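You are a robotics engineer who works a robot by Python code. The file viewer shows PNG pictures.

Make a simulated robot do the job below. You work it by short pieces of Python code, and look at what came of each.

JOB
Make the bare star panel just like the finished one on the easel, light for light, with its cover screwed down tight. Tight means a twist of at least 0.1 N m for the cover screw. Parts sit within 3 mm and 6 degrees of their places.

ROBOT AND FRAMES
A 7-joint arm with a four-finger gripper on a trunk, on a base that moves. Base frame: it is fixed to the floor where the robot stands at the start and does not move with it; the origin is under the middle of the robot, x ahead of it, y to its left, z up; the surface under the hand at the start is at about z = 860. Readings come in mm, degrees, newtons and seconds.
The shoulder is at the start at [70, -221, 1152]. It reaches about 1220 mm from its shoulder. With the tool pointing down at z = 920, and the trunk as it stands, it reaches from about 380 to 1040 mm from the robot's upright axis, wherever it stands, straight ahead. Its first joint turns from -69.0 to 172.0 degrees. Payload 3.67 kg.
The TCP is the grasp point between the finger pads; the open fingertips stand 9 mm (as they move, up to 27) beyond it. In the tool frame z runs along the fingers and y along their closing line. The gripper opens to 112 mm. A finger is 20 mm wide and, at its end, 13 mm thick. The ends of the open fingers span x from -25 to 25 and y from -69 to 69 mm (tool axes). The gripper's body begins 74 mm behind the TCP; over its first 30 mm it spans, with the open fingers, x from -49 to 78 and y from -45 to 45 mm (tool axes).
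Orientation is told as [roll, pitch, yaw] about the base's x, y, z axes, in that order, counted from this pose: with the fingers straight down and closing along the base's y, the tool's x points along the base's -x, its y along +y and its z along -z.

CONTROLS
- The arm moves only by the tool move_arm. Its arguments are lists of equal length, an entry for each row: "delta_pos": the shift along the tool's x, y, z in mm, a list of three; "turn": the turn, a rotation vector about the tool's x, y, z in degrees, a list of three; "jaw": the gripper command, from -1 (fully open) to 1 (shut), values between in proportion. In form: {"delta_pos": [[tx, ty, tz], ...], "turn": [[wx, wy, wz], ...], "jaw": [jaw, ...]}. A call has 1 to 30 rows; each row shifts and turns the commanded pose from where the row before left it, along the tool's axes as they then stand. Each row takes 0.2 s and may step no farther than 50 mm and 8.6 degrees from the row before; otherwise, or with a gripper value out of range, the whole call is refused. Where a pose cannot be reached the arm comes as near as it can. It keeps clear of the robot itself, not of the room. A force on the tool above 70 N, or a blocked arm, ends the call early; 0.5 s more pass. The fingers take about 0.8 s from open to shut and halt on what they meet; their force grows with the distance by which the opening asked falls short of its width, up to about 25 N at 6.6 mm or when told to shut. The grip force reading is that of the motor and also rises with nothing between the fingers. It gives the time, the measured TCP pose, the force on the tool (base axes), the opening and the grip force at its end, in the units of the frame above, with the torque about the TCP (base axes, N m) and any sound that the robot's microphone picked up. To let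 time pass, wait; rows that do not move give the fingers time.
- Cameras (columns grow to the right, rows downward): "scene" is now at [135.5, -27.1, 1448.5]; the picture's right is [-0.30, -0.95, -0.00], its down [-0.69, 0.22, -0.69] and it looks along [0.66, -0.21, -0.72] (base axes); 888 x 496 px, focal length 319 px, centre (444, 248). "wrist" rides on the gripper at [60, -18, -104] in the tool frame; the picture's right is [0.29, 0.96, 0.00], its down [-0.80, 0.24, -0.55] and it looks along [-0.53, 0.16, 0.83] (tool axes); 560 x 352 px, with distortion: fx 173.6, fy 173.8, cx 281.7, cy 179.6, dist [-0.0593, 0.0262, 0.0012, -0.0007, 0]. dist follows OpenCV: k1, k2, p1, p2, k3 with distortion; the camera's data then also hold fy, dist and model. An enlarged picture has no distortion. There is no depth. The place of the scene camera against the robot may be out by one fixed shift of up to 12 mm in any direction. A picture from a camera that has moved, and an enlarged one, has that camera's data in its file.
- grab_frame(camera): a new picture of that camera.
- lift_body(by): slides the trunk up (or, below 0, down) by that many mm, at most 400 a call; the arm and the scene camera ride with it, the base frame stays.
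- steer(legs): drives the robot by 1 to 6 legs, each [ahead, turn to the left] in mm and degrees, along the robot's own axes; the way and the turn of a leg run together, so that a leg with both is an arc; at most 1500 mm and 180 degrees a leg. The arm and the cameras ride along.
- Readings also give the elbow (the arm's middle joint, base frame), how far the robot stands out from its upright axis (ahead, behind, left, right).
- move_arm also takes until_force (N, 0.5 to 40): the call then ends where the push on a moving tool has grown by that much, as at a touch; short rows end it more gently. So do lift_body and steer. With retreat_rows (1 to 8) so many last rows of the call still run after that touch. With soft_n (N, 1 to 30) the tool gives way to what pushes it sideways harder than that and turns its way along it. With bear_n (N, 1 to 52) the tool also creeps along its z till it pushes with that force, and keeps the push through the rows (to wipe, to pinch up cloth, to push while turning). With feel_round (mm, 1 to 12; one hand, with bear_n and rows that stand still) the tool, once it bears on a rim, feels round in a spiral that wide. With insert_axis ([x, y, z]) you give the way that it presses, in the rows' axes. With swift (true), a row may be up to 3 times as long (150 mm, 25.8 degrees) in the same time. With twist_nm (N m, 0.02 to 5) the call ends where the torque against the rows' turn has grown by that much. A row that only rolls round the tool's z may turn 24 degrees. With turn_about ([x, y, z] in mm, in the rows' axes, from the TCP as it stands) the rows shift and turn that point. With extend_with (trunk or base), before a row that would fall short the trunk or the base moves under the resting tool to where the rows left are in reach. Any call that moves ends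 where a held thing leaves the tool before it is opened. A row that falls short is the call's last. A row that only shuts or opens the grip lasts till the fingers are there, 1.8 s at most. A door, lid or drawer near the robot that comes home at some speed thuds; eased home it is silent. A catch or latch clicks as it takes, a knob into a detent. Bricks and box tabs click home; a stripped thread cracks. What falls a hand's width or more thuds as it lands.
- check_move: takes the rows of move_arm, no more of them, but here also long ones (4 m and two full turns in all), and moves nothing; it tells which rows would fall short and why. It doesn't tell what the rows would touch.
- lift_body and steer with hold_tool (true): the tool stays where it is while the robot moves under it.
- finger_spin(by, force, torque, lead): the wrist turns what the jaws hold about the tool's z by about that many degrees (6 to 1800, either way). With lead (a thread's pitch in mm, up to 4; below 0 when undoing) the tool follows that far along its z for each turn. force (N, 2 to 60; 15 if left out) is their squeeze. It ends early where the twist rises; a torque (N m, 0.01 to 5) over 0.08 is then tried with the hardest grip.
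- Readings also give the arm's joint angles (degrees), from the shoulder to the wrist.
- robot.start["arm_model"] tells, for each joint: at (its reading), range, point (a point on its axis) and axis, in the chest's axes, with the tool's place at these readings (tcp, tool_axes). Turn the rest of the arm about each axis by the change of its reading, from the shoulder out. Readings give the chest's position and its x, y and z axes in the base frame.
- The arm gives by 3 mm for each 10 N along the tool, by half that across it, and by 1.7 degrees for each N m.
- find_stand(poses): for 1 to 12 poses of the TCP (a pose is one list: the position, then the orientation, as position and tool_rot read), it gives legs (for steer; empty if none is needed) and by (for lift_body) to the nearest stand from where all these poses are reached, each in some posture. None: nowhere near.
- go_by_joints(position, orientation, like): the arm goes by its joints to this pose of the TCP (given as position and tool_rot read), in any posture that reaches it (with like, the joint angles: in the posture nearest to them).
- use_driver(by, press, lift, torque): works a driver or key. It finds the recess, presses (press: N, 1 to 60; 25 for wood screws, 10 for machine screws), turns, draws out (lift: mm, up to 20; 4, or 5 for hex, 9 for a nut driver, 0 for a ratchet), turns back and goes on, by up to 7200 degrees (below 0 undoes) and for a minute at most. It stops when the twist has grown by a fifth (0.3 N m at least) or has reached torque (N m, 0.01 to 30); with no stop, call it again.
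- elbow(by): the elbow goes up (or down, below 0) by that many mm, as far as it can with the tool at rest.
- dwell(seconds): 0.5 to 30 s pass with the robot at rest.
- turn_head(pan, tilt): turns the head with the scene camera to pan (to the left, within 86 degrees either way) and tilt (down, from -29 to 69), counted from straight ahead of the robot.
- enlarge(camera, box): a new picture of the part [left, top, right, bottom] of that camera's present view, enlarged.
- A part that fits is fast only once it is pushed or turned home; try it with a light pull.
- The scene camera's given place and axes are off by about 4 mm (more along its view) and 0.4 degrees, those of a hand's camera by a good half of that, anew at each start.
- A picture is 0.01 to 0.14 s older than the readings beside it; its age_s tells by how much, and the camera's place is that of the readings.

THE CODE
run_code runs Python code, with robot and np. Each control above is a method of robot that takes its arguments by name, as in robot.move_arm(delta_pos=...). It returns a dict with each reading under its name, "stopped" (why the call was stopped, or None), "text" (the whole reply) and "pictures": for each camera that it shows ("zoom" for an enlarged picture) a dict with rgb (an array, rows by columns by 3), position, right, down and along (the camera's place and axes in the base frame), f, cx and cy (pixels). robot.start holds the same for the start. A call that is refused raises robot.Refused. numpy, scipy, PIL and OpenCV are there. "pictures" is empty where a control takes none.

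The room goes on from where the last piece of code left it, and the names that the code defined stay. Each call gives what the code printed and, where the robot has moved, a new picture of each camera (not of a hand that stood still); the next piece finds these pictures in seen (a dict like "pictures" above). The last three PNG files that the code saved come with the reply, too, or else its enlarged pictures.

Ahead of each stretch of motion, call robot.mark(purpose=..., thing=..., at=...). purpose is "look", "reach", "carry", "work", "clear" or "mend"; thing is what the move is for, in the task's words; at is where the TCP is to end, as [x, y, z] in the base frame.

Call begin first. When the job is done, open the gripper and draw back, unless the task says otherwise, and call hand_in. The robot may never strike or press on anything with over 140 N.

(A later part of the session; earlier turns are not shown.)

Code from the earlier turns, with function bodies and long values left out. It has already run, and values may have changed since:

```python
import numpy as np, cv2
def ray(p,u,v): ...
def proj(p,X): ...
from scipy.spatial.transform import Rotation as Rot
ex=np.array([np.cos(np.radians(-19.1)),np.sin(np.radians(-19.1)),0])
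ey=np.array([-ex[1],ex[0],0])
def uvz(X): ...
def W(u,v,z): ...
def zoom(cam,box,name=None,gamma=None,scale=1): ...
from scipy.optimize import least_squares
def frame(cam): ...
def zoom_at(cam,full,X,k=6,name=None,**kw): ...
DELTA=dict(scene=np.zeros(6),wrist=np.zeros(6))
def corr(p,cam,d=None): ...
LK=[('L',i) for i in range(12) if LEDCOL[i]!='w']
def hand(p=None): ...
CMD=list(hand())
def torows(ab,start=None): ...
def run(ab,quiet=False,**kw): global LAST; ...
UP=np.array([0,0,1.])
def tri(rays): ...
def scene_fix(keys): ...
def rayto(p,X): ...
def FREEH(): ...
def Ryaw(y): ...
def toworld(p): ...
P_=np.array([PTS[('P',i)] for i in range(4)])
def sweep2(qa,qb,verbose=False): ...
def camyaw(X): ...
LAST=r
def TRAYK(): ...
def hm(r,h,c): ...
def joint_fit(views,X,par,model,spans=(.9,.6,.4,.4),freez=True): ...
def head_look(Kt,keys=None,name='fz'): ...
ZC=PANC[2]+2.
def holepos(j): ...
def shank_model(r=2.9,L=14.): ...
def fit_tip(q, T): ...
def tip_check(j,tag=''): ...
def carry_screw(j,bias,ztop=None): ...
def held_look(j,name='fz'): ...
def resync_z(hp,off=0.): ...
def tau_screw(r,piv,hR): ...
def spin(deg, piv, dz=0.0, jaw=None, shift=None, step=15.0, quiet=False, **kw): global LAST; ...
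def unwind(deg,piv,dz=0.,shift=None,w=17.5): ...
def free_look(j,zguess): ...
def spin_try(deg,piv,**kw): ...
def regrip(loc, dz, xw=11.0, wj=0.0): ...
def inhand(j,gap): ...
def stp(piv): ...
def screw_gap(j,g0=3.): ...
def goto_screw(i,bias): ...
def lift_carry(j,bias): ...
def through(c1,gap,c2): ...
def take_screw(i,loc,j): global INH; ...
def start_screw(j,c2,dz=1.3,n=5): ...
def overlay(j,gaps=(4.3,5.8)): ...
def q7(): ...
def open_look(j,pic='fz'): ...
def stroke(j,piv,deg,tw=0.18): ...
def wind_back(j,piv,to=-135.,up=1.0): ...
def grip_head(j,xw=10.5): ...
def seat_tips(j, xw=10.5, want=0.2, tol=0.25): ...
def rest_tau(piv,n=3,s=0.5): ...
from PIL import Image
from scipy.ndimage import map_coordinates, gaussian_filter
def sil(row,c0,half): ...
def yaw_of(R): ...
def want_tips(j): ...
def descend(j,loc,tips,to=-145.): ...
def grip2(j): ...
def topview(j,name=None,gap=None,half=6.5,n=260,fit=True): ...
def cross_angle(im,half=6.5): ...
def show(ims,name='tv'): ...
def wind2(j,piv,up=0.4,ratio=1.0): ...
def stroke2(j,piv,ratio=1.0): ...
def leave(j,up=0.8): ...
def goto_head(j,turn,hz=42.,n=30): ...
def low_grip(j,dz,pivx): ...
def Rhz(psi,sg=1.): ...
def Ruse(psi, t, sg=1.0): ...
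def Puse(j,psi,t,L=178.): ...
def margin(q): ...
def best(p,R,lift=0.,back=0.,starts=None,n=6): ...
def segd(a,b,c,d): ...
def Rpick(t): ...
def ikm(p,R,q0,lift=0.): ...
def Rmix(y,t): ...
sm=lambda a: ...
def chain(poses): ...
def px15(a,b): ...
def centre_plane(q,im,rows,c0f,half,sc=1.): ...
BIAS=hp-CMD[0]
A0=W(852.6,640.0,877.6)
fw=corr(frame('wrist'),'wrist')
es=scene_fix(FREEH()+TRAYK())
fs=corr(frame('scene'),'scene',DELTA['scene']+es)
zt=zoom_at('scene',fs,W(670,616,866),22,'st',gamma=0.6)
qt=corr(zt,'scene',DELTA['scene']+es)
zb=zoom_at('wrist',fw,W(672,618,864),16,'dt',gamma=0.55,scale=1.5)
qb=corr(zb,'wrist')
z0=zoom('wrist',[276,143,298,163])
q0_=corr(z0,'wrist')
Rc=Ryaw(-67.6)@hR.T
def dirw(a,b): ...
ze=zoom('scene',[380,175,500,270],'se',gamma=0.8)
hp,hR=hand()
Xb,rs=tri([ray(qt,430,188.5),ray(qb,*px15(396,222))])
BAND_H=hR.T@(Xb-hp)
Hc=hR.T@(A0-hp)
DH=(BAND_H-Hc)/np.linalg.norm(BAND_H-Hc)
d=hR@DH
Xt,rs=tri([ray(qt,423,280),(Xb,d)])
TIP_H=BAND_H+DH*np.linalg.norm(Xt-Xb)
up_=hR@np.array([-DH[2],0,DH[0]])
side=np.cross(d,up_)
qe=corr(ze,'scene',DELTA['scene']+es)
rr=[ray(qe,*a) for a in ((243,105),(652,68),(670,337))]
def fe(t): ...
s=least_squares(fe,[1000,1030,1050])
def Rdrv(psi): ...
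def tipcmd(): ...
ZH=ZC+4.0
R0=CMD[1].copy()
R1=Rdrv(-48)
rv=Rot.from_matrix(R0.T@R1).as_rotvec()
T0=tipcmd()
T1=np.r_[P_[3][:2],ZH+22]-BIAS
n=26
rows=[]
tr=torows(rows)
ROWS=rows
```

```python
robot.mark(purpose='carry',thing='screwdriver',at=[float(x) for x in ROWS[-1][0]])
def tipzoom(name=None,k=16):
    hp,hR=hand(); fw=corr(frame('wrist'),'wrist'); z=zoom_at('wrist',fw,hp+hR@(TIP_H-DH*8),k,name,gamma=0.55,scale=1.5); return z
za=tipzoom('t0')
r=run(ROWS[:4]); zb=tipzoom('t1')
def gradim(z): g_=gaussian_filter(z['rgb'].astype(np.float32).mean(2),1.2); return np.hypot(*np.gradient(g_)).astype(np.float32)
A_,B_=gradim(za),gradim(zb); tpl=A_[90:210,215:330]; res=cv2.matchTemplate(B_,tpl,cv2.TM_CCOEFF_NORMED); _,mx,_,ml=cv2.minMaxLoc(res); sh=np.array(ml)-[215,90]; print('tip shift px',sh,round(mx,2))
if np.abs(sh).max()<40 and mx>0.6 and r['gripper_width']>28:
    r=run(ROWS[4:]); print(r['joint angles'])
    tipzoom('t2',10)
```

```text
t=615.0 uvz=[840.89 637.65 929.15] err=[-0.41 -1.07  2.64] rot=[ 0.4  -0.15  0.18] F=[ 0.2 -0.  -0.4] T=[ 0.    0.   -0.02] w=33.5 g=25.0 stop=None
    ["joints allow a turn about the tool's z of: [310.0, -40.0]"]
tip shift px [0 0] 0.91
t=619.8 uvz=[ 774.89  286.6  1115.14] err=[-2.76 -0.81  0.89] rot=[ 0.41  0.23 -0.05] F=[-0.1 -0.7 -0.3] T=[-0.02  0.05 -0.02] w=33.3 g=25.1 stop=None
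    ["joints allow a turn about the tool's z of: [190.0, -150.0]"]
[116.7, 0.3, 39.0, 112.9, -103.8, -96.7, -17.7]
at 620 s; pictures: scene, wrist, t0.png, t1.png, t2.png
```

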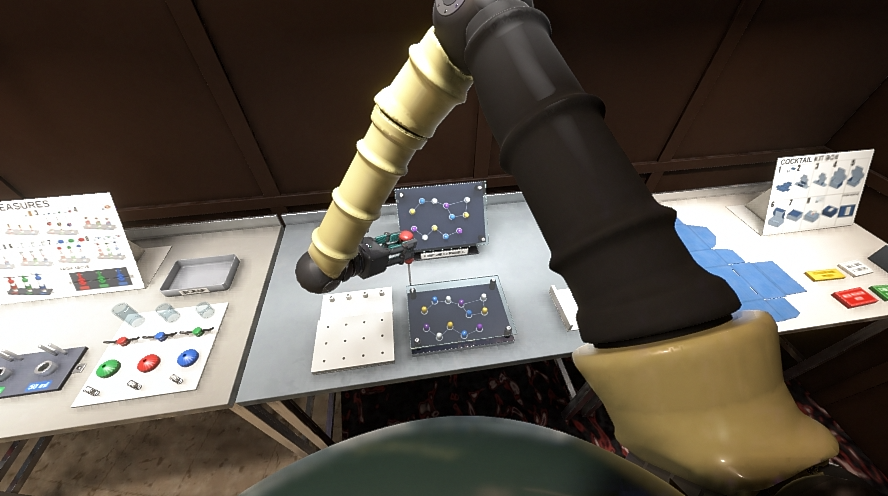

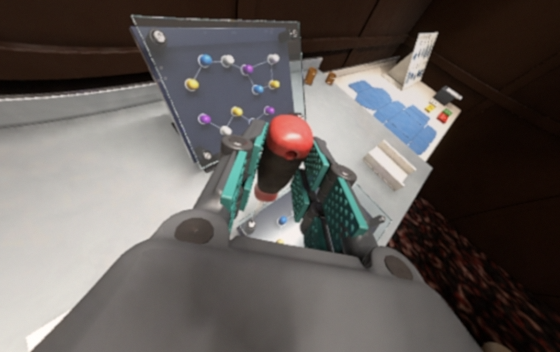

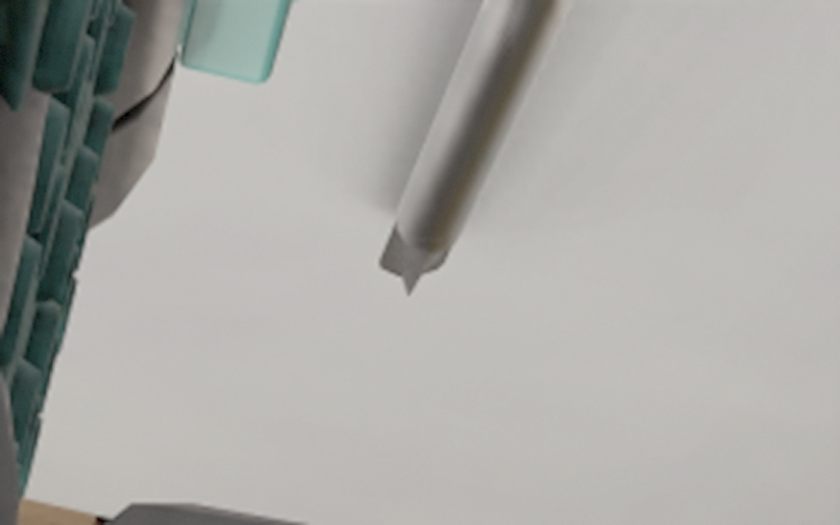

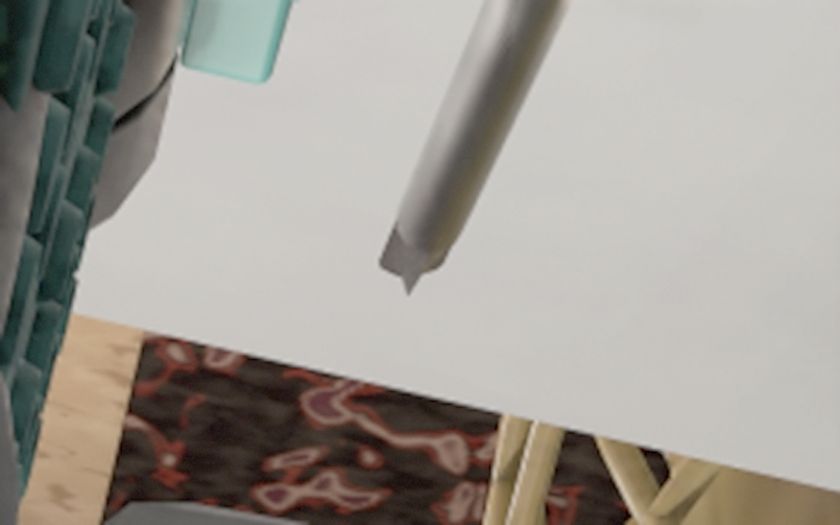

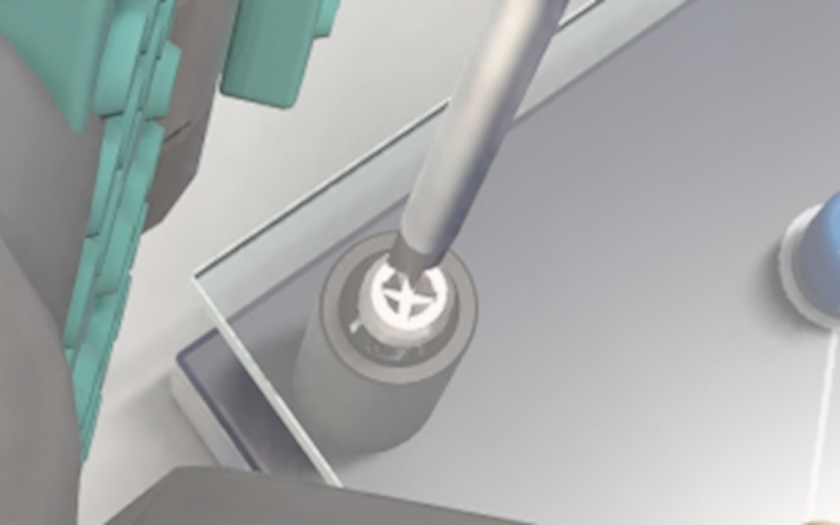

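```python
def views(j,k=30):
    X=np.r_[P_[j][:2],ZH]; hp,hR=hand(); T=hp+hR@TIP_H
    es=scene_fix(FREEH()+TRAYK()); fs=corr(frame('scene'),'scene',DELTA['scene']+es)
    zs_=zoom_at('scene',fs,(X+T)/2+UP*6,k); qs_=corr(zs_,'scene',DELTA['scene']+es)
    fw=corr(frame('wrist'),'wrist'); zw_=zoom_at('wrist',fw,T-(hR@DH)*4,22); qw_=corr(zw_,'wrist')
    return X,hp,hR,qs_,qw_
def gam(im,g=0.6): return (255*(im/255.)**g).astype(np.uint8)
X,hp,hR,qs_,qw_=views(3,22)
a=gam(qs_['rgb']).copy(); b=cv2.resize(gam(qw_['rgb']),None,fx=1.5,fy=1.5,interpolation=cv2.INTER_CUBIC)
for P,col in ((X,(255,0,0)),(hp+hR@TIP_H,(0,255,0)),(hp+hR@BAND_H,(0,0,255))):
    c=proj(qs_,P); cv2.circle(a,(int(round(c[0])),int(round(c[1]))),2,col,-1); c2=(proj(qw_,P)+0.5)*1.5-0.5; cv2.circle(b,(int(round(c2[0])),int(round(c2[1]))),2,col,-1); print(c.round(1),c2.round(1))
Image.fromarray(a).save('a.png'); Image.fromarray(b).save('b.png'); print(uvz(hp+hR@TIP_H-X).round(2),uvz(hR@DH).round(4))
```

```text
[457.6 293.2] [392.  286.4]
[434.2 243.2] [415.4 273.8]
[427.8 187.5] [439.8 219.9]
[-3.58  2.98 20.28] [-0.004  0.007 -1.   ]
at 620 s; pictures: a.png, b.png
```

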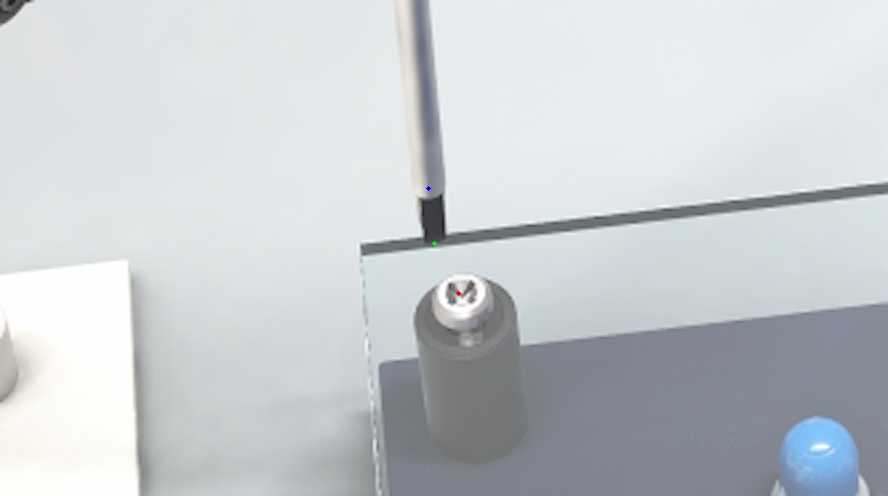

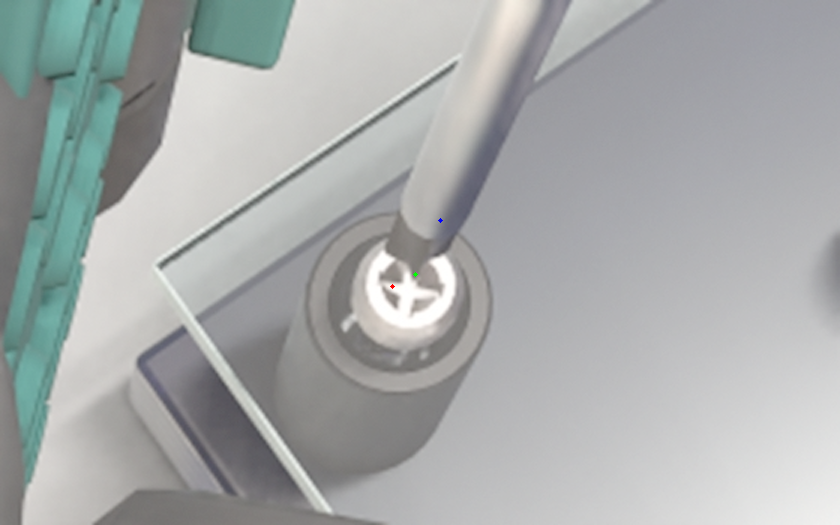

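```python
# put the band on the wrist camera's own ray
o,d=ray(qw_,*px15(428,223)); Bw=hp+hR@BAND_H; Bw=o+d*((Bw-o)@d); BAND_H=hR.T@(Bw-hp); print(BAND_H.round(2))
print('axis if through the pads',((BAND_H-Hc)/np.linalg.norm(BAND_H-Hc)).round(4),DH.round(4))
TIP_H=BAND_H+DH*16.1
def shifted(q,px,X):
    o,d=ray(q,*px); e=(X-o)-d*((X-o)@d); q2=dict(q); q2['position']=q['position']+e; return q2,e
qs2,e1=shifted(qs_,(461.5,292.3),X); qw2,e2=shifted(qw_,px15(411,285),X); print(uvz(e1).round(2),uvz(e2).round(2))
B,rs=tri([ray(qs2,431,192),rayto(qw2,Bw+e2)]); print('band',uvz(B-X).round(2),rs,'tip',uvz(B+hR@DH*16.1-X).round(2),'wrist only',uvz(Bw+e2+hR@DH*16.1-X).round(2))
print('rays',uvz(ray(qs2,431,192)[1]).round(3),uvz(d).round(3))
```

```text
[-139.81   -1.84   83.68]
axis if through the pads [-0.914 -0.011  0.406] [-0.913 -0.006  0.408]
[-0.07  0.72 -0.04] [ 1.03  1.52 -0.25]
band [-1.07  3.6  31.36] [0.45, 0.45] tip [-1.13  3.71 15.27] wrist only [-2.13  5.45 19.83]
rays [ 0.617  0.019 -0.787] [ 0.163 -0.274 -0.948]
at 620 s; pictures: none, as the robot has not moved
```

```python
def tipmove(d,n=5,**kw):
    s=CMD[0].copy(); return run([(s+d*sm((k+1)/n*0.9+0.1) if n>2 else s+d*(k+1)/n,CMD[1],1.0) for k in range(n)],**kw)
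def look(j,name='a'):
    X,hp,hR,qs_,qw_=views(j,22)
    c=proj(qs_,X); x0,y0=int(c[0])-110,int(c[1])-150; x0=max(x0,0); y0=max(y0,0)
    a=cv2.resize(gam(qs_['rgb'],0.7)[y0:y0+220,x0:x0+220],None,fx=3,fy=3,interpolation=cv2.INTER_CUBIC)
    c2=proj(qw_,hp+hR@TIP_H); x1,y1=int(c2[0])-82,int(c2[1])-90
    b=cv2.resize(gam(qw_['rgb'],0.7)[y1:y1+165,x1:x1+165],None,fx=4,fy=4,interpolation=cv2.INTER_CUBIC)
    global LK; LK=dict(X=X,hp=hp,hR=hR,qs=qs_,qw=qw_,s=lambda u,v:((u+0.5)/3-0.5+x0,(v+0.5)/3-0.5+y0),w=lambda u,v:((u-660+0.5)/4-0.5+x1,(v+0.5)/4-0.5+y1),
        si=lambda P:(proj(qs_,P)-[x0,y0]+0.5)*3-0.5,wi=lambda P:(proj(qw_,P)-[x1,y1]+0.5)*4-0.5+[660,0])
    Image.fromarray(np.hstack([a,b])).save(name+'.png')
    print('reading: tip-head',uvz(hp+hR@TIP_H-X).round(2),'scene px head/band/tip',LK['si'](np.array([X,hp+hR@BAND_H,hp+hR@TIP_H])).round(0).tolist(),'wrist',LK['wi'](np.array([X,hp+hR@BAND_H,hp+hR@TIP_H])).round(0).tolist())
robot.mark(purpose='work',thing='cover screw',at=[float(x) for x in CMD[0]-UP*20])
r=tipmove(W(1.5,-3.9,-12.5),5); look(3)
```

```text
t=621.3 uvz=[ 778.39  281.15 1101.88] err=[-0.77 -2.36  0.13] rot=[ 0.46 -0.27  0.02] F=[-0.3  0.5 -0.5] T=[ 0.04  0.01 -0.03] w=33.3 g=24.6 stop=None
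    ["joints allow a turn about the tool's z of: [190.0, -150.0]"]
reading: tip-head [ 1.9  -1.36  6.93] scene px head/band/tip [[332.0, 452.0], [327.0, 194.0], [344.0, 355.0]] wrist [[969.0, 485.0], [1057.0, 219.0], [993.0, 362.0]]
at 621 s; pictures: scene, wrist, a.png
```

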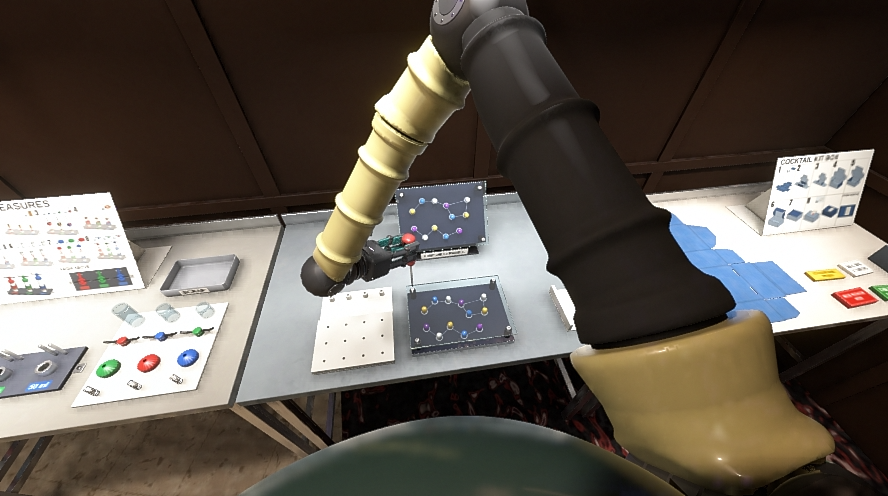

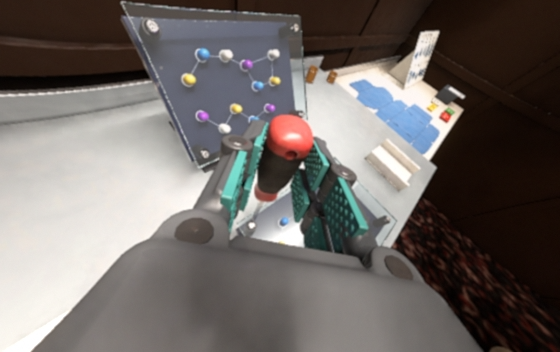

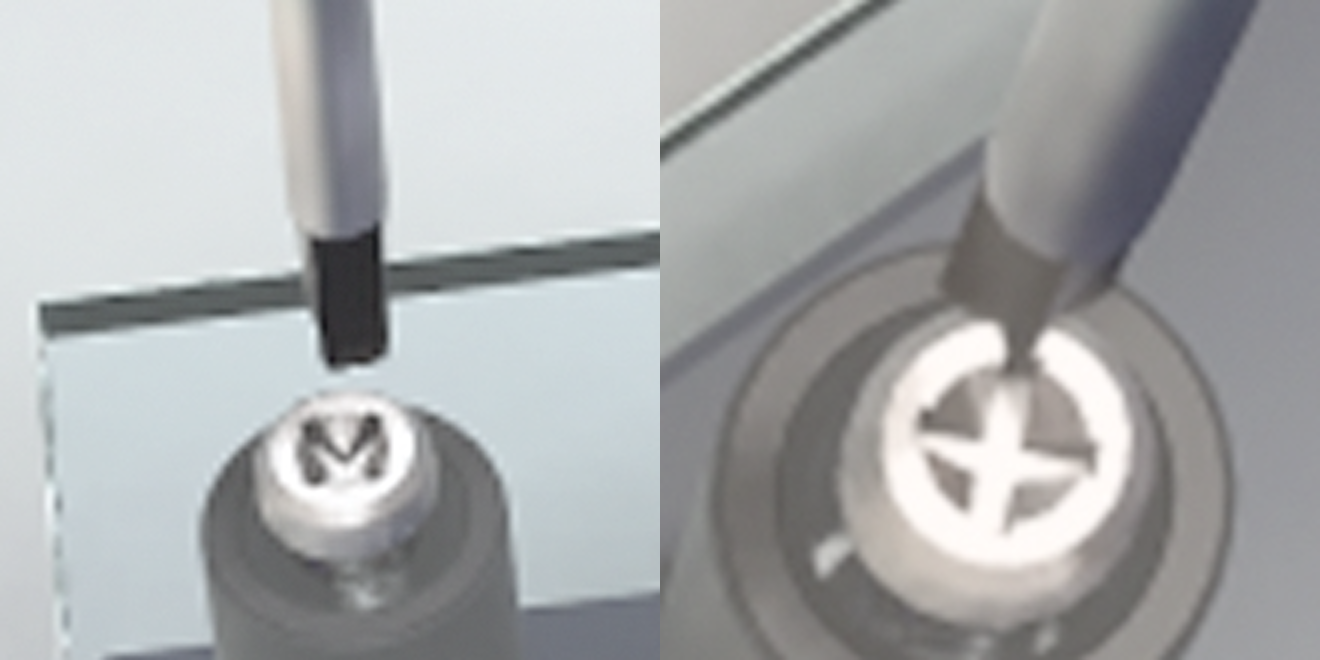

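```python
def offset(sh,sb,wh,wb=None):
    X,hp,hR=LK['X'],LK['hp'],LK['hR']
    qs2,e1=shifted(LK['qs'],LK['s'](*sh),X); qw2,e2=shifted(LK['qw'],LK['w'](*wh),X)
    Bw=hp+hR@BAND_H
    if wb is not None: o,d=ray(LK['qw'],*LK['w'](*wb)); Bw=o+d*((Bw-o)@d)
    B,rs=tri([ray(qs2,*LK['s'](*sb)),rayto(qw2,Bw+e2)]); t1=B+hR@DH*16.1-X; t2=Bw+e2+hR@DH*16.1-X
    print('tip-head: both',uvz(t1).round(2),rs,' wrist+reading',uvz(t2).round(2)); return t1,t2,hR.T@(Bw-hp)
t1,t2,BAND_H=offset((343,450),(337,198),(1009,443),(1070,184)); TIP_H=BAND_H+DH*16.1; print(BAND_H.round(2),((BAND_H-Hc)/np.linalg.norm(BAND_H-Hc)).round(4))
```

```text
tip-head: both [ 2.59 -1.07  5.28] [0.21, 0.21]  wrist+reading [ 2.21 -0.44  6.77]
[-139.     -1.67   84.54] [-0.911 -0.01   0.412]
at 621 s; pictures: none, as the robot has not moved
```

```python
r=tipmove(W(-2.0,0.7,-3.2),4); look(3)
```

```text
t=622.3 uvz=[ 775.65  281.34 1097.53] err=[-1.5  -2.87 -1.02] rot=[ 0.37 -0.21 -0.12] F=[ 0.4 -0.5 -1.2] T=[ 0.02 -0.   -0.03] w=33.3 g=24.7 stop=None
    ["joints allow a turn about the tool's z of: [190.0, -150.0]"]
reading: tip-head [-0.44 -2.4   2.98] scene px head/band/tip [[334.0, 452.0], [353.0, 263.0], [370.0, 424.0]] wrist [[917.0, 420.0], [1055.0, 220.0], [991.0, 365.0]]
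at 622 s; pictures: scene, wrist, a.png
```

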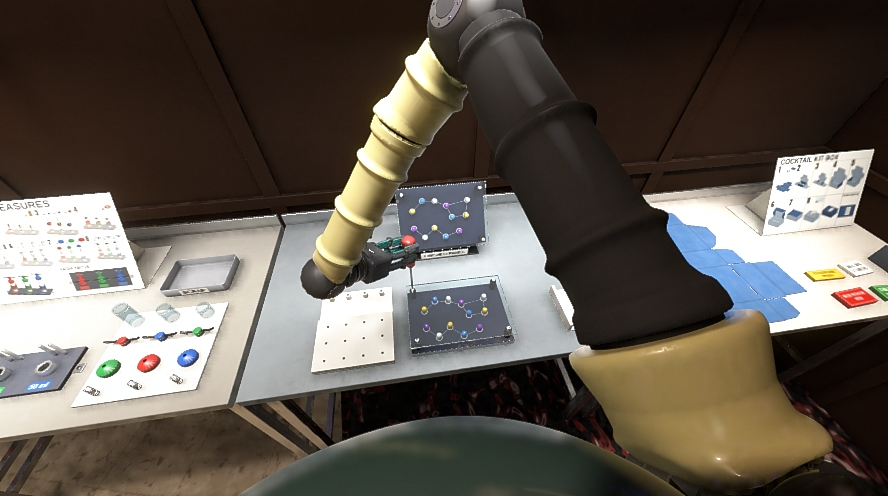

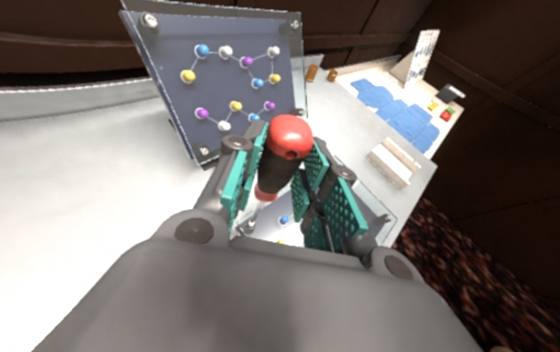

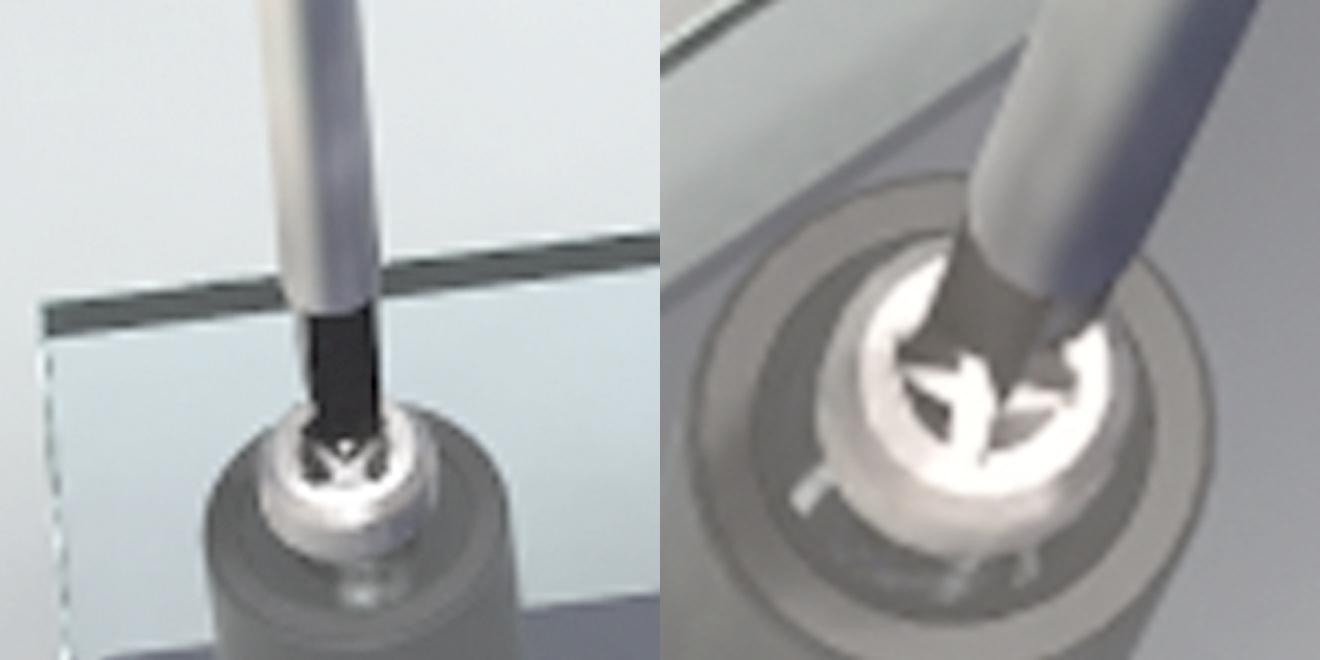

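```python
t1,t2,_=offset((345,450),(332,274),(985,371))
def press(n=8,f=10.):
    global LAST
    h0=hand()[0]
    r=robot.move_arm(delta_pos=[[0.,0.,0.]]*n,turn=[[0.,0.,0.]]*n,jaw=[1.0]*n,bear_n=f,insert_axis=[float(x) for x in DH]); LAST=r
    print('moved',uvz(hand()[0]-h0).round(2)); print(r['text']); return r
r=press(); look(3)
```

```text
tip-head: both [-0.02 -0.18  1.3 ] [0.25, 0.25]  wrist+reading [-0.32  0.33  2.25]
moved [-0.78  1.29 -2.92]
time_s: 624.1
position: [825.1, 13.6, 1095.8]
tool_rot: [-0.3, 66.1, 112.8]
wrist_force: [-0.4, -0.5, 11.2]
mean force: [-0.38, 0.14, 6.56]
torque: [-0.24, 0.04, -0.05]
gripper_width: 33.3
grasp_force: 24.6
joint angles: [115.1, -0.9, 37.4, 112.2, -104.5, -96.3, -15.9]
elbow: [679.0, -71.6, 1573.4]
joints allow a turn about the tool's z of: [190.0, -150.0]
trunk travel left (down, up): [-828.0, 12.0]
robot x, y, heading: [171.9, 217.1, -10.1]
stands out: [724.0, 280.0, 300.0, 300.0]
chest position: [169.6, 218.5, 1383.2]
chest axes: [[0.9841, -0.1779, 0.0004], [0.1779, 0.9841, 0.0], [-0.0004, 0.0001, 1.0]]
head pan, tilt: [-17.5, 46.3]
reading: tip-head [-0.49 -2.06  0.19] scene px head/band/tip [[333.0, 453.0], [349.0, 294.0], [367.0, 453.0]] wrist [[933.0, 390.0], [1055.0, 220.0], [991.0, 365.0]]
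at 624 s; pictures: scene, wrist, a.png
```

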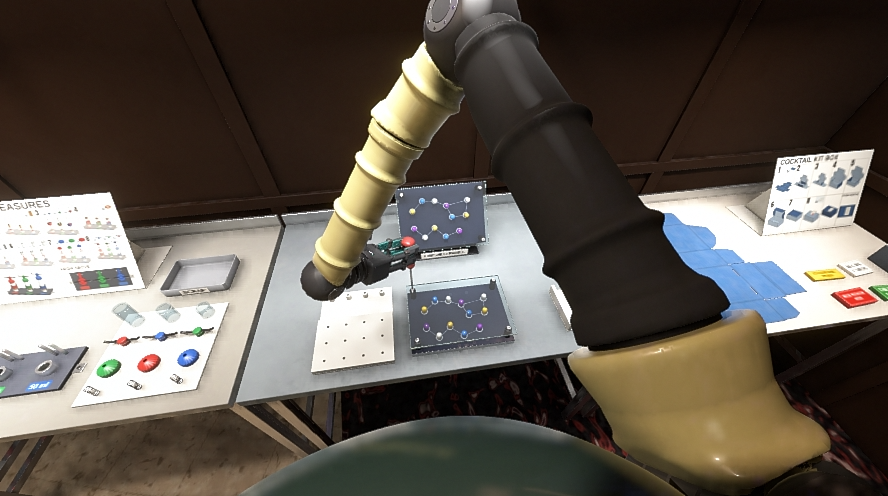

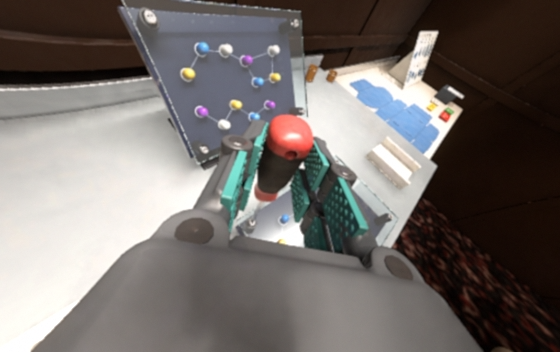

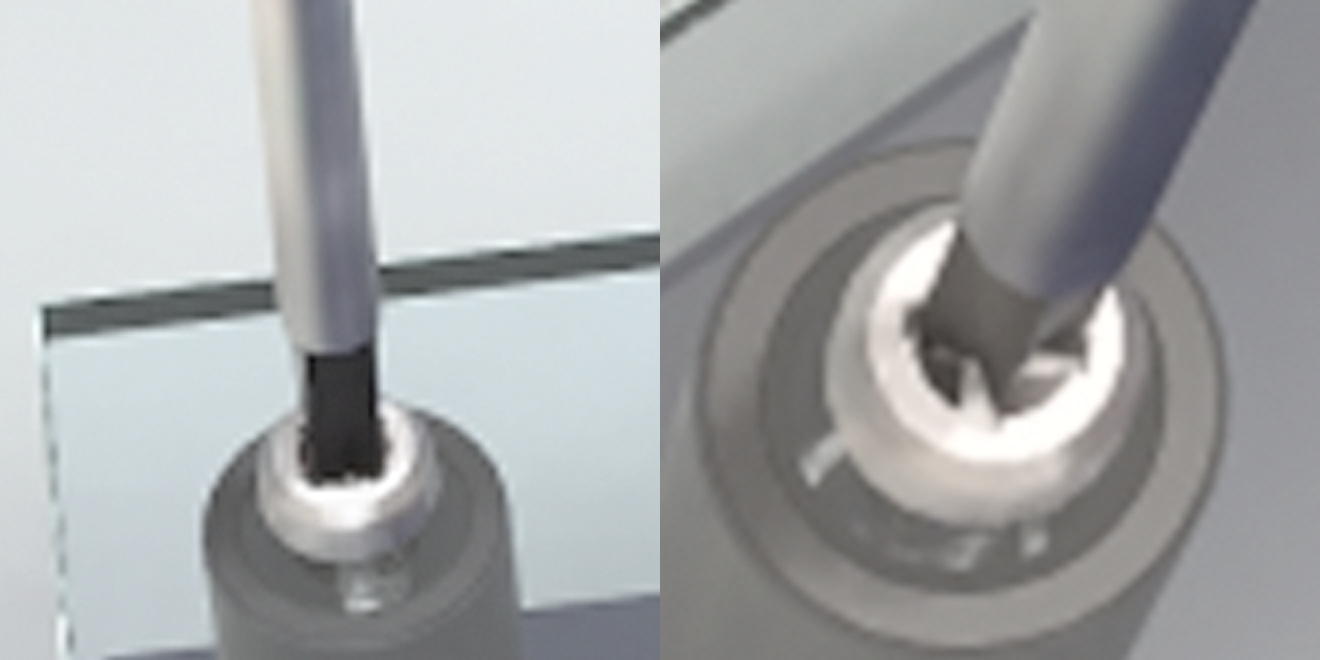

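```python
def psi_now():
    z=uvz(hand()[1][:,2]); return np.degrees(np.arctan2(z[1],z[0]))
def axtorque(r):
    hR=hand()[1]; F=np.array(r['wrist_force']); T_=np.array(r['torque'])-np.cross(hR@TIP_H/1000.,F); return -T_@(hR@DH)
def drive(deg,step=0.8,tw=0.22,f=10.):
    global LAST
    n=int(np.ceil(deg/step)); p0=psi_now(); h0,R0=hand()
    r=robot.move_arm(delta_pos=[[0.,0.,0.]]*n,turn=[[float(x) for x in DH*deg/n]]*n,jaw=[1.0]*n,bear_n=f,insert_axis=[float(x) for x in DH],turn_about=[float(x) for x in TIP_H],twist_nm=tw); LAST=r
    h1,R1=hand()
    print('t',r['time_s'],'psi',round(p0,1),'->',round(psi_now(),1),'tip moved',uvz(h1+R1@TIP_H-h0-R0@TIP_H).round(2),'F',r['wrist_force'],'T',r['torque'],'about the axis',round(axtorque(r),3),'w',r['gripper_width'],r['stopped'],[l for l in r['text'].split('\n') if l.startswith('heard')]); return r
r=drive(16); look(3)
```

```text
t 628.3 psi -48.0 -> -63.1 tip moved [-0.32 -1.46 -1.57] F [-1.3, -0.3, 6.7] T [-0.2, 0.15, 0.12] about the axis 0.149 w 33.4 None []
reading: tip-head [-0.81 -3.52 -1.38] scene px head/band/tip [[331.0, 451.0], [372.0, 311.0], [391.0, 469.0]] wrist [[913.0, 416.0], [1055.0, 220.0], [991.0, 365.0]]
at 628 s; pictures: scene, wrist, a.png
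```

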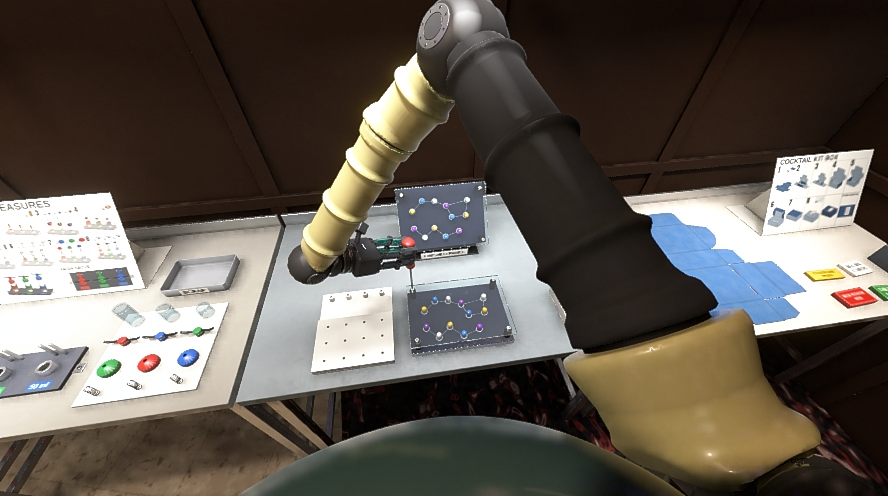

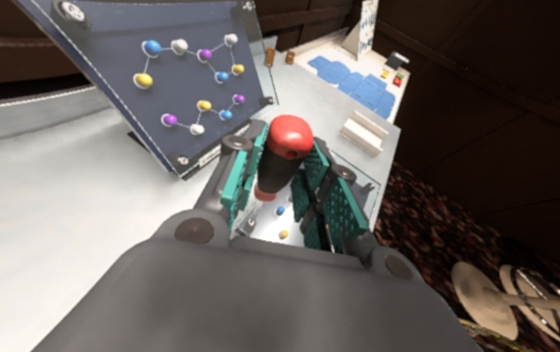

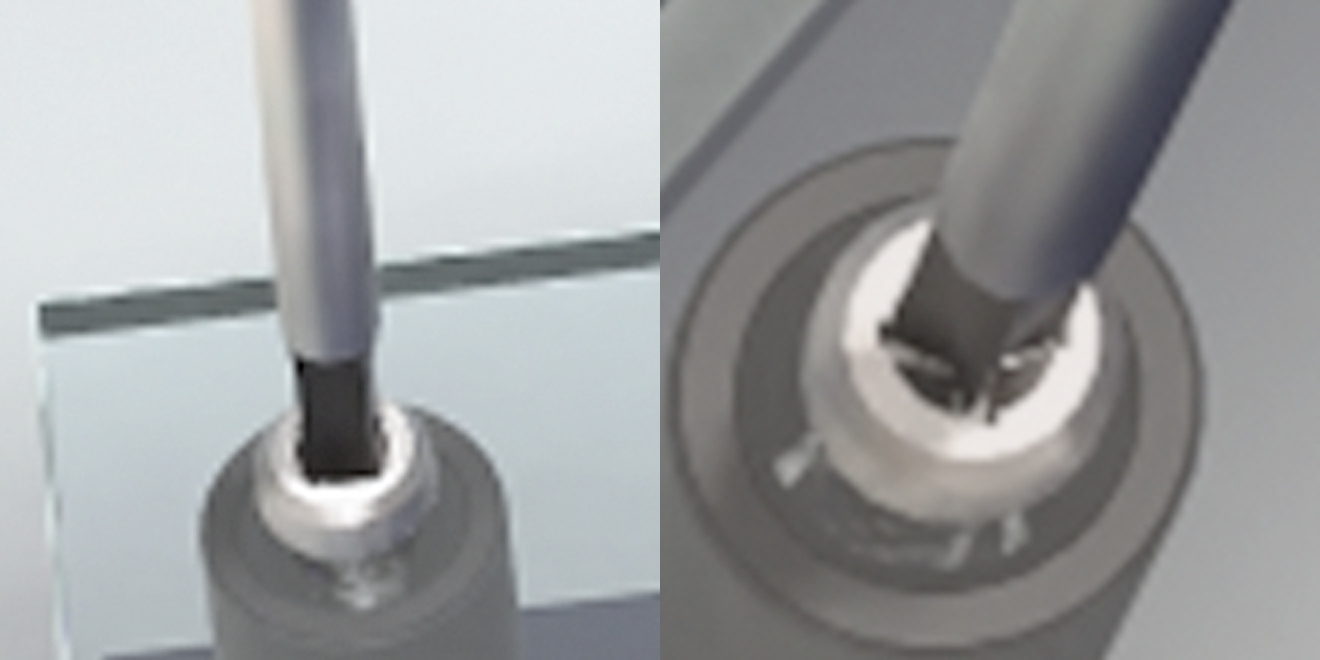

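```python
r=drive(5,step=0.7,tw=0.17)
rs_=[robot.dwell(seconds=0.5) for k in range(2)]; print([round(axtorque(x),3) for x in rs_],[x['torque'] for x in rs_],[x['mean force'] for x in rs_]); look(3)
```

```text
t 630.2 psi -63.1 -> -68.9 tip moved [-1.02  0.32  1.05] F [-0.9, 0.1, 8.5] T [-0.13, 0.19, 0.07] about the axis 0.088 w 33.4 None []
[np.float64(0.068), np.float64(0.02)] [[-0.18, 0.19, 0.06], [-0.14, 0.16, 0.01]] [[-1.06, 0.05, 7.25], [-1.44, -0.18, 7.47]]
reading: tip-head [-1.79 -3.13 -0.41] scene px head/band/tip [[334.0, 452.0], [369.0, 314.0], [388.0, 474.0]] wrist [[898.0, 408.0], [1055.0, 220.0], [991.0, 365.0]]
at 631 s; pictures: scene, wrist, a.png
```

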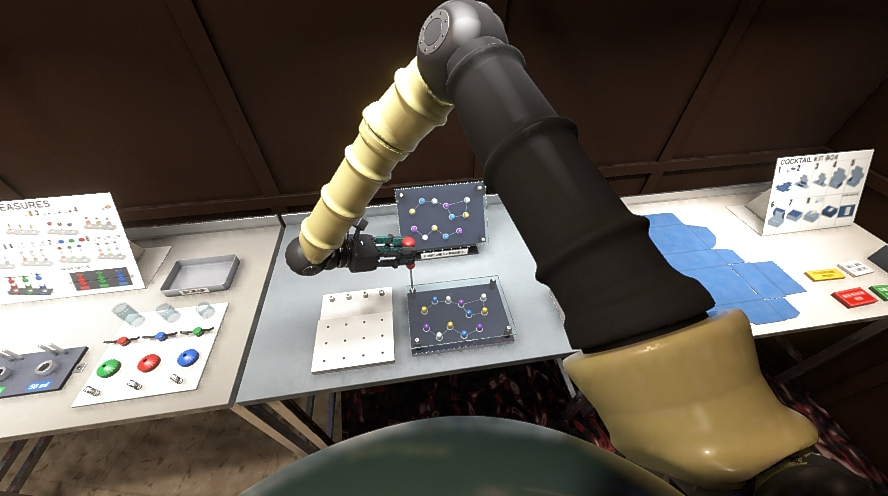

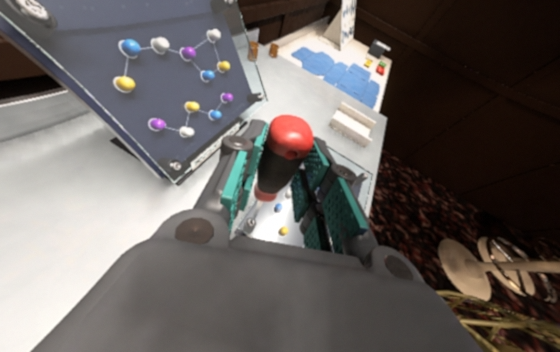

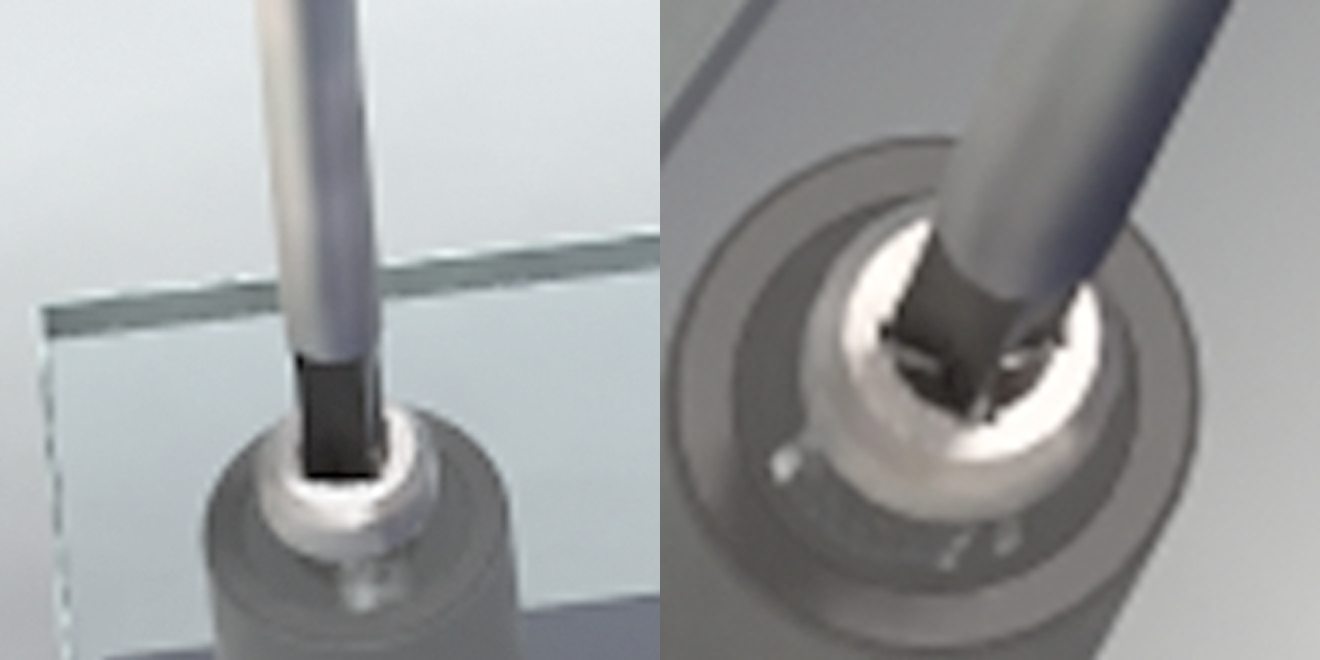

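```python
r=drive(45,step=1.5,tw=0.25); print(r['joint angles']); look(3)
```

```text
t 642.0 psi -68.8 -> -113.7 tip moved [0.02 0.5  0.05] F [-0.9, 0.9, 7.9] T [0.0, 0.23, 0.26] about the axis 0.285 w 33.4 None []
[105.6, -0.1, 38.1, 77.4, -56.3, -112.8, -2.2]
reading: tip-head [-1.77 -2.63 -0.35] scene px head/band/tip [[332.0, 451.0], [360.0, 312.0], [378.0, 473.0]] wrist [[957.0, 446.0], [1055.0, 220.0], [991.0, 365.0]]
at 642 s; pictures: scene, wrist, a.png
```

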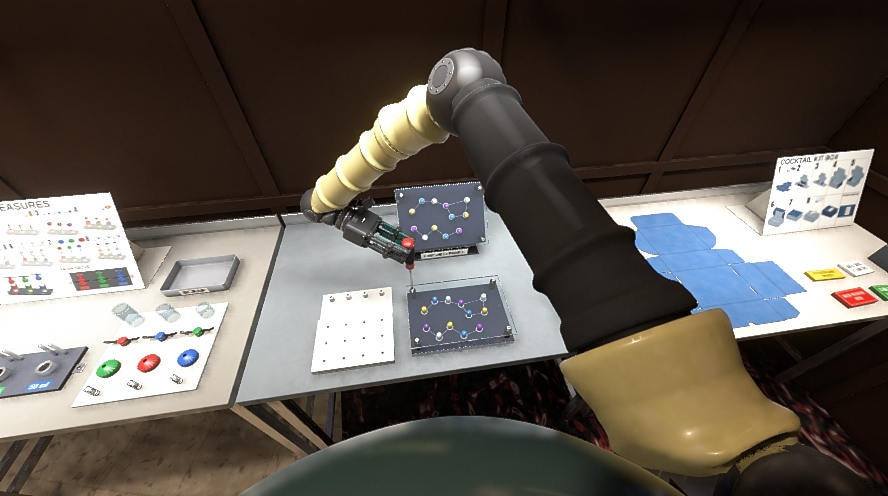

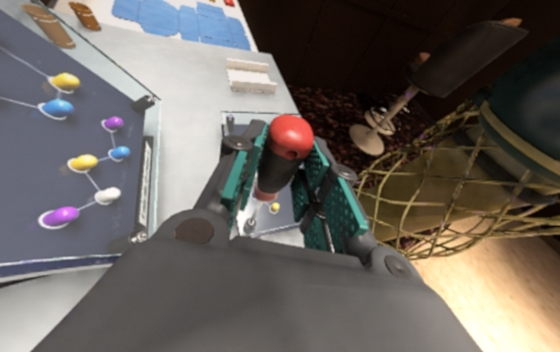

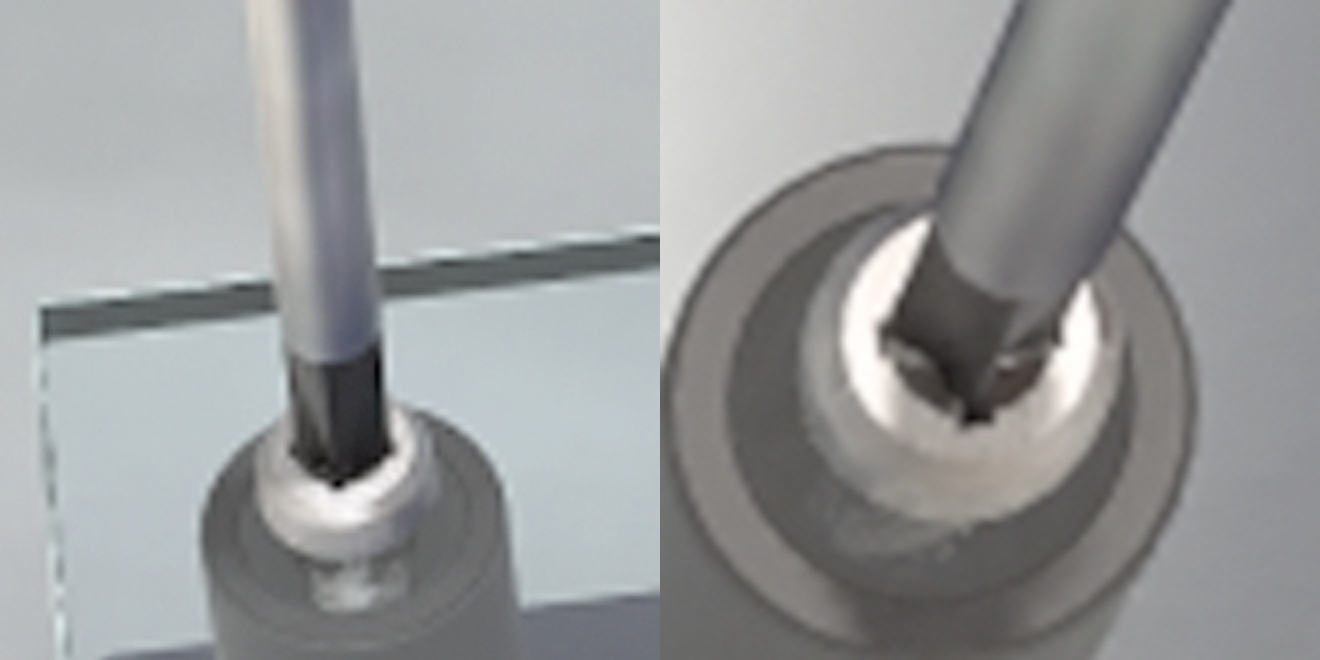

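```python
rs_=[robot.dwell(seconds=0.5) for k in range(2)]; print([round(axtorque(x),3) for x in rs_],[x['torque'] for x in rs_],[x['mean force'] for x in rs_])
```

```text
[np.float64(0.153), np.float64(0.157)] [[-0.04, 0.25, 0.15], [-0.04, 0.31, 0.14]] [[-0.62, 0.71, 8.15], [-0.97, 0.35, 8.55]]
at 643 s; pictures: scene, wrist
```

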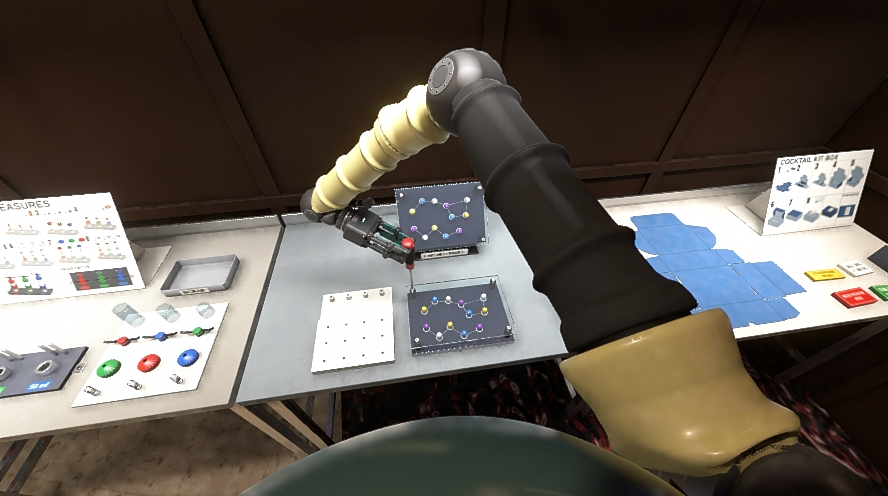

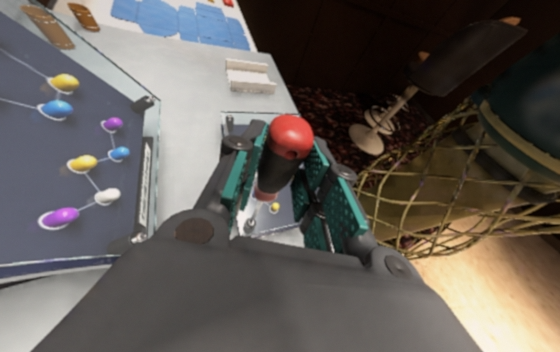

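```python
TORQ={3:(0.285,0.155)}
def rebase(j,turned):
    T=tipcmd(); CMD[1]=CMD[1]@Rot.from_rotvec(np.radians(turned)*DH).as_matrix()
    b=(np.r_[P_[j][:2],0]-T)*[1,1,0]; print('tip bias was',uvz(b).round(2))
    # book the commanded tip at the head, pressed in by 3 mm of recess and 1.5 mm of give
    CMD[0]=np.r_[P_[j][:2],ZH-4.8]-CMD[1]@TIP_H
def hop_driver(j,psi0,psi1,n=None,h=11.):
    T0=tipcmd(); T1=np.r_[P_[j][:2],ZH+h]; n=n or int(max(17,abs(psi1-psi0)/5.0+5)); R0=CMD[1].copy(); Rb=R0@Rdrv(psi0).T; rows=[]
    rvb=Rot.from_matrix(Rb).as_rotvec()
    for k in range(1,n+1):
        t=k/n; b=sm((k-3)/(n-4.5)); T=T0+(T1-T0)*b
        T[2]=T0[2]+(ZH+30-T0[2])*sm(k/6.5)+(T1[2]-ZH-30)*sm((k-(n-6))/6.)
        R=Rot.from_rotvec(rvb*(1-b)).as_matrix()@Rdrv(psi0+(psi1-psi0)*b); rows.append((T-R@TIP_H,R,1.0))
    return rows
rebase(3,66.); print(psi_now(),np.degrees(Rot.from_matrix(CMD[1]@Rdrv(-114).T).as_rotvec()).round(2))
rows=hop_driver(0,-114,-134); tr=torows(rows); print(np.linalg.norm(tr['turn'],axis=1).max(),np.linalg.norm(tr['delta_pos'],axis=1).max())
for p,R,_ in rows[:5]: print(uvz(p+R@TIP_H-np.r_[P_[3][:2],ZH]).round(1))
def pose_drv(j,psi,h=-3.): R=Rdrv(psi); return (np.r_[P_[j][:2],ZH+h]-R@TIP_H,R)
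print(chain([(p,R) for p,R,_ in rows[2::3]]+[pose_drv(0,a) for a in (-134,-165,-200)]+[pose_drv(1,-163,20)]+[pose_drv(1,a) for a in (-163,-195,-228)]+[pose_drv(2,-129,20)]+[pose_drv(2,a) for a in (-129,-160,-195)]))
robot.mark(purpose='carry',thing='screwdriver',at=[float(x) for x in rows[-1][0]])
r=run(rows); print(r['joint angles']); look(0)
```

```text
tip bias was [-0.43  0.66 -0.  ]
-113.82241963537908 [ 0. -0.  0.]
2.3910399999999963 18.88823076663295
[-0.   0.  -2.6]
[-0.   0.   3.1]
[-0.   0.  10.6]
[-3.  -0.  18.5]
[-11.2  -0.1  25.3]
every row is in reach
t=646.7 uvz=[ 640.36  281.49 1105.74] err=[-0.27 -3.03  0.22] rot=[ 0.16 -0.26  0.11] F=[ 0.1 -0.3 -0.3] T=[ 0.03  0.   -0.02] w=33.2 g=24.8 stop=None
    ["joints allow a turn about the tool's z of: [60.0, -210.0]"]
[117.6, -4.8, 27.5, 96.8, -26.2, -95.2, 10.8]
reading: tip-head [ 0.55 -2.56 11.12] scene px head/band/tip [[333.0, 454.0], [349.0, 186.0], [367.0, 336.0]] wrist [[1001.0, 507.0], [1055.0, 220.0], [991.0, 365.0]]
at 647 s; pictures: scene, wrist, a.png
```

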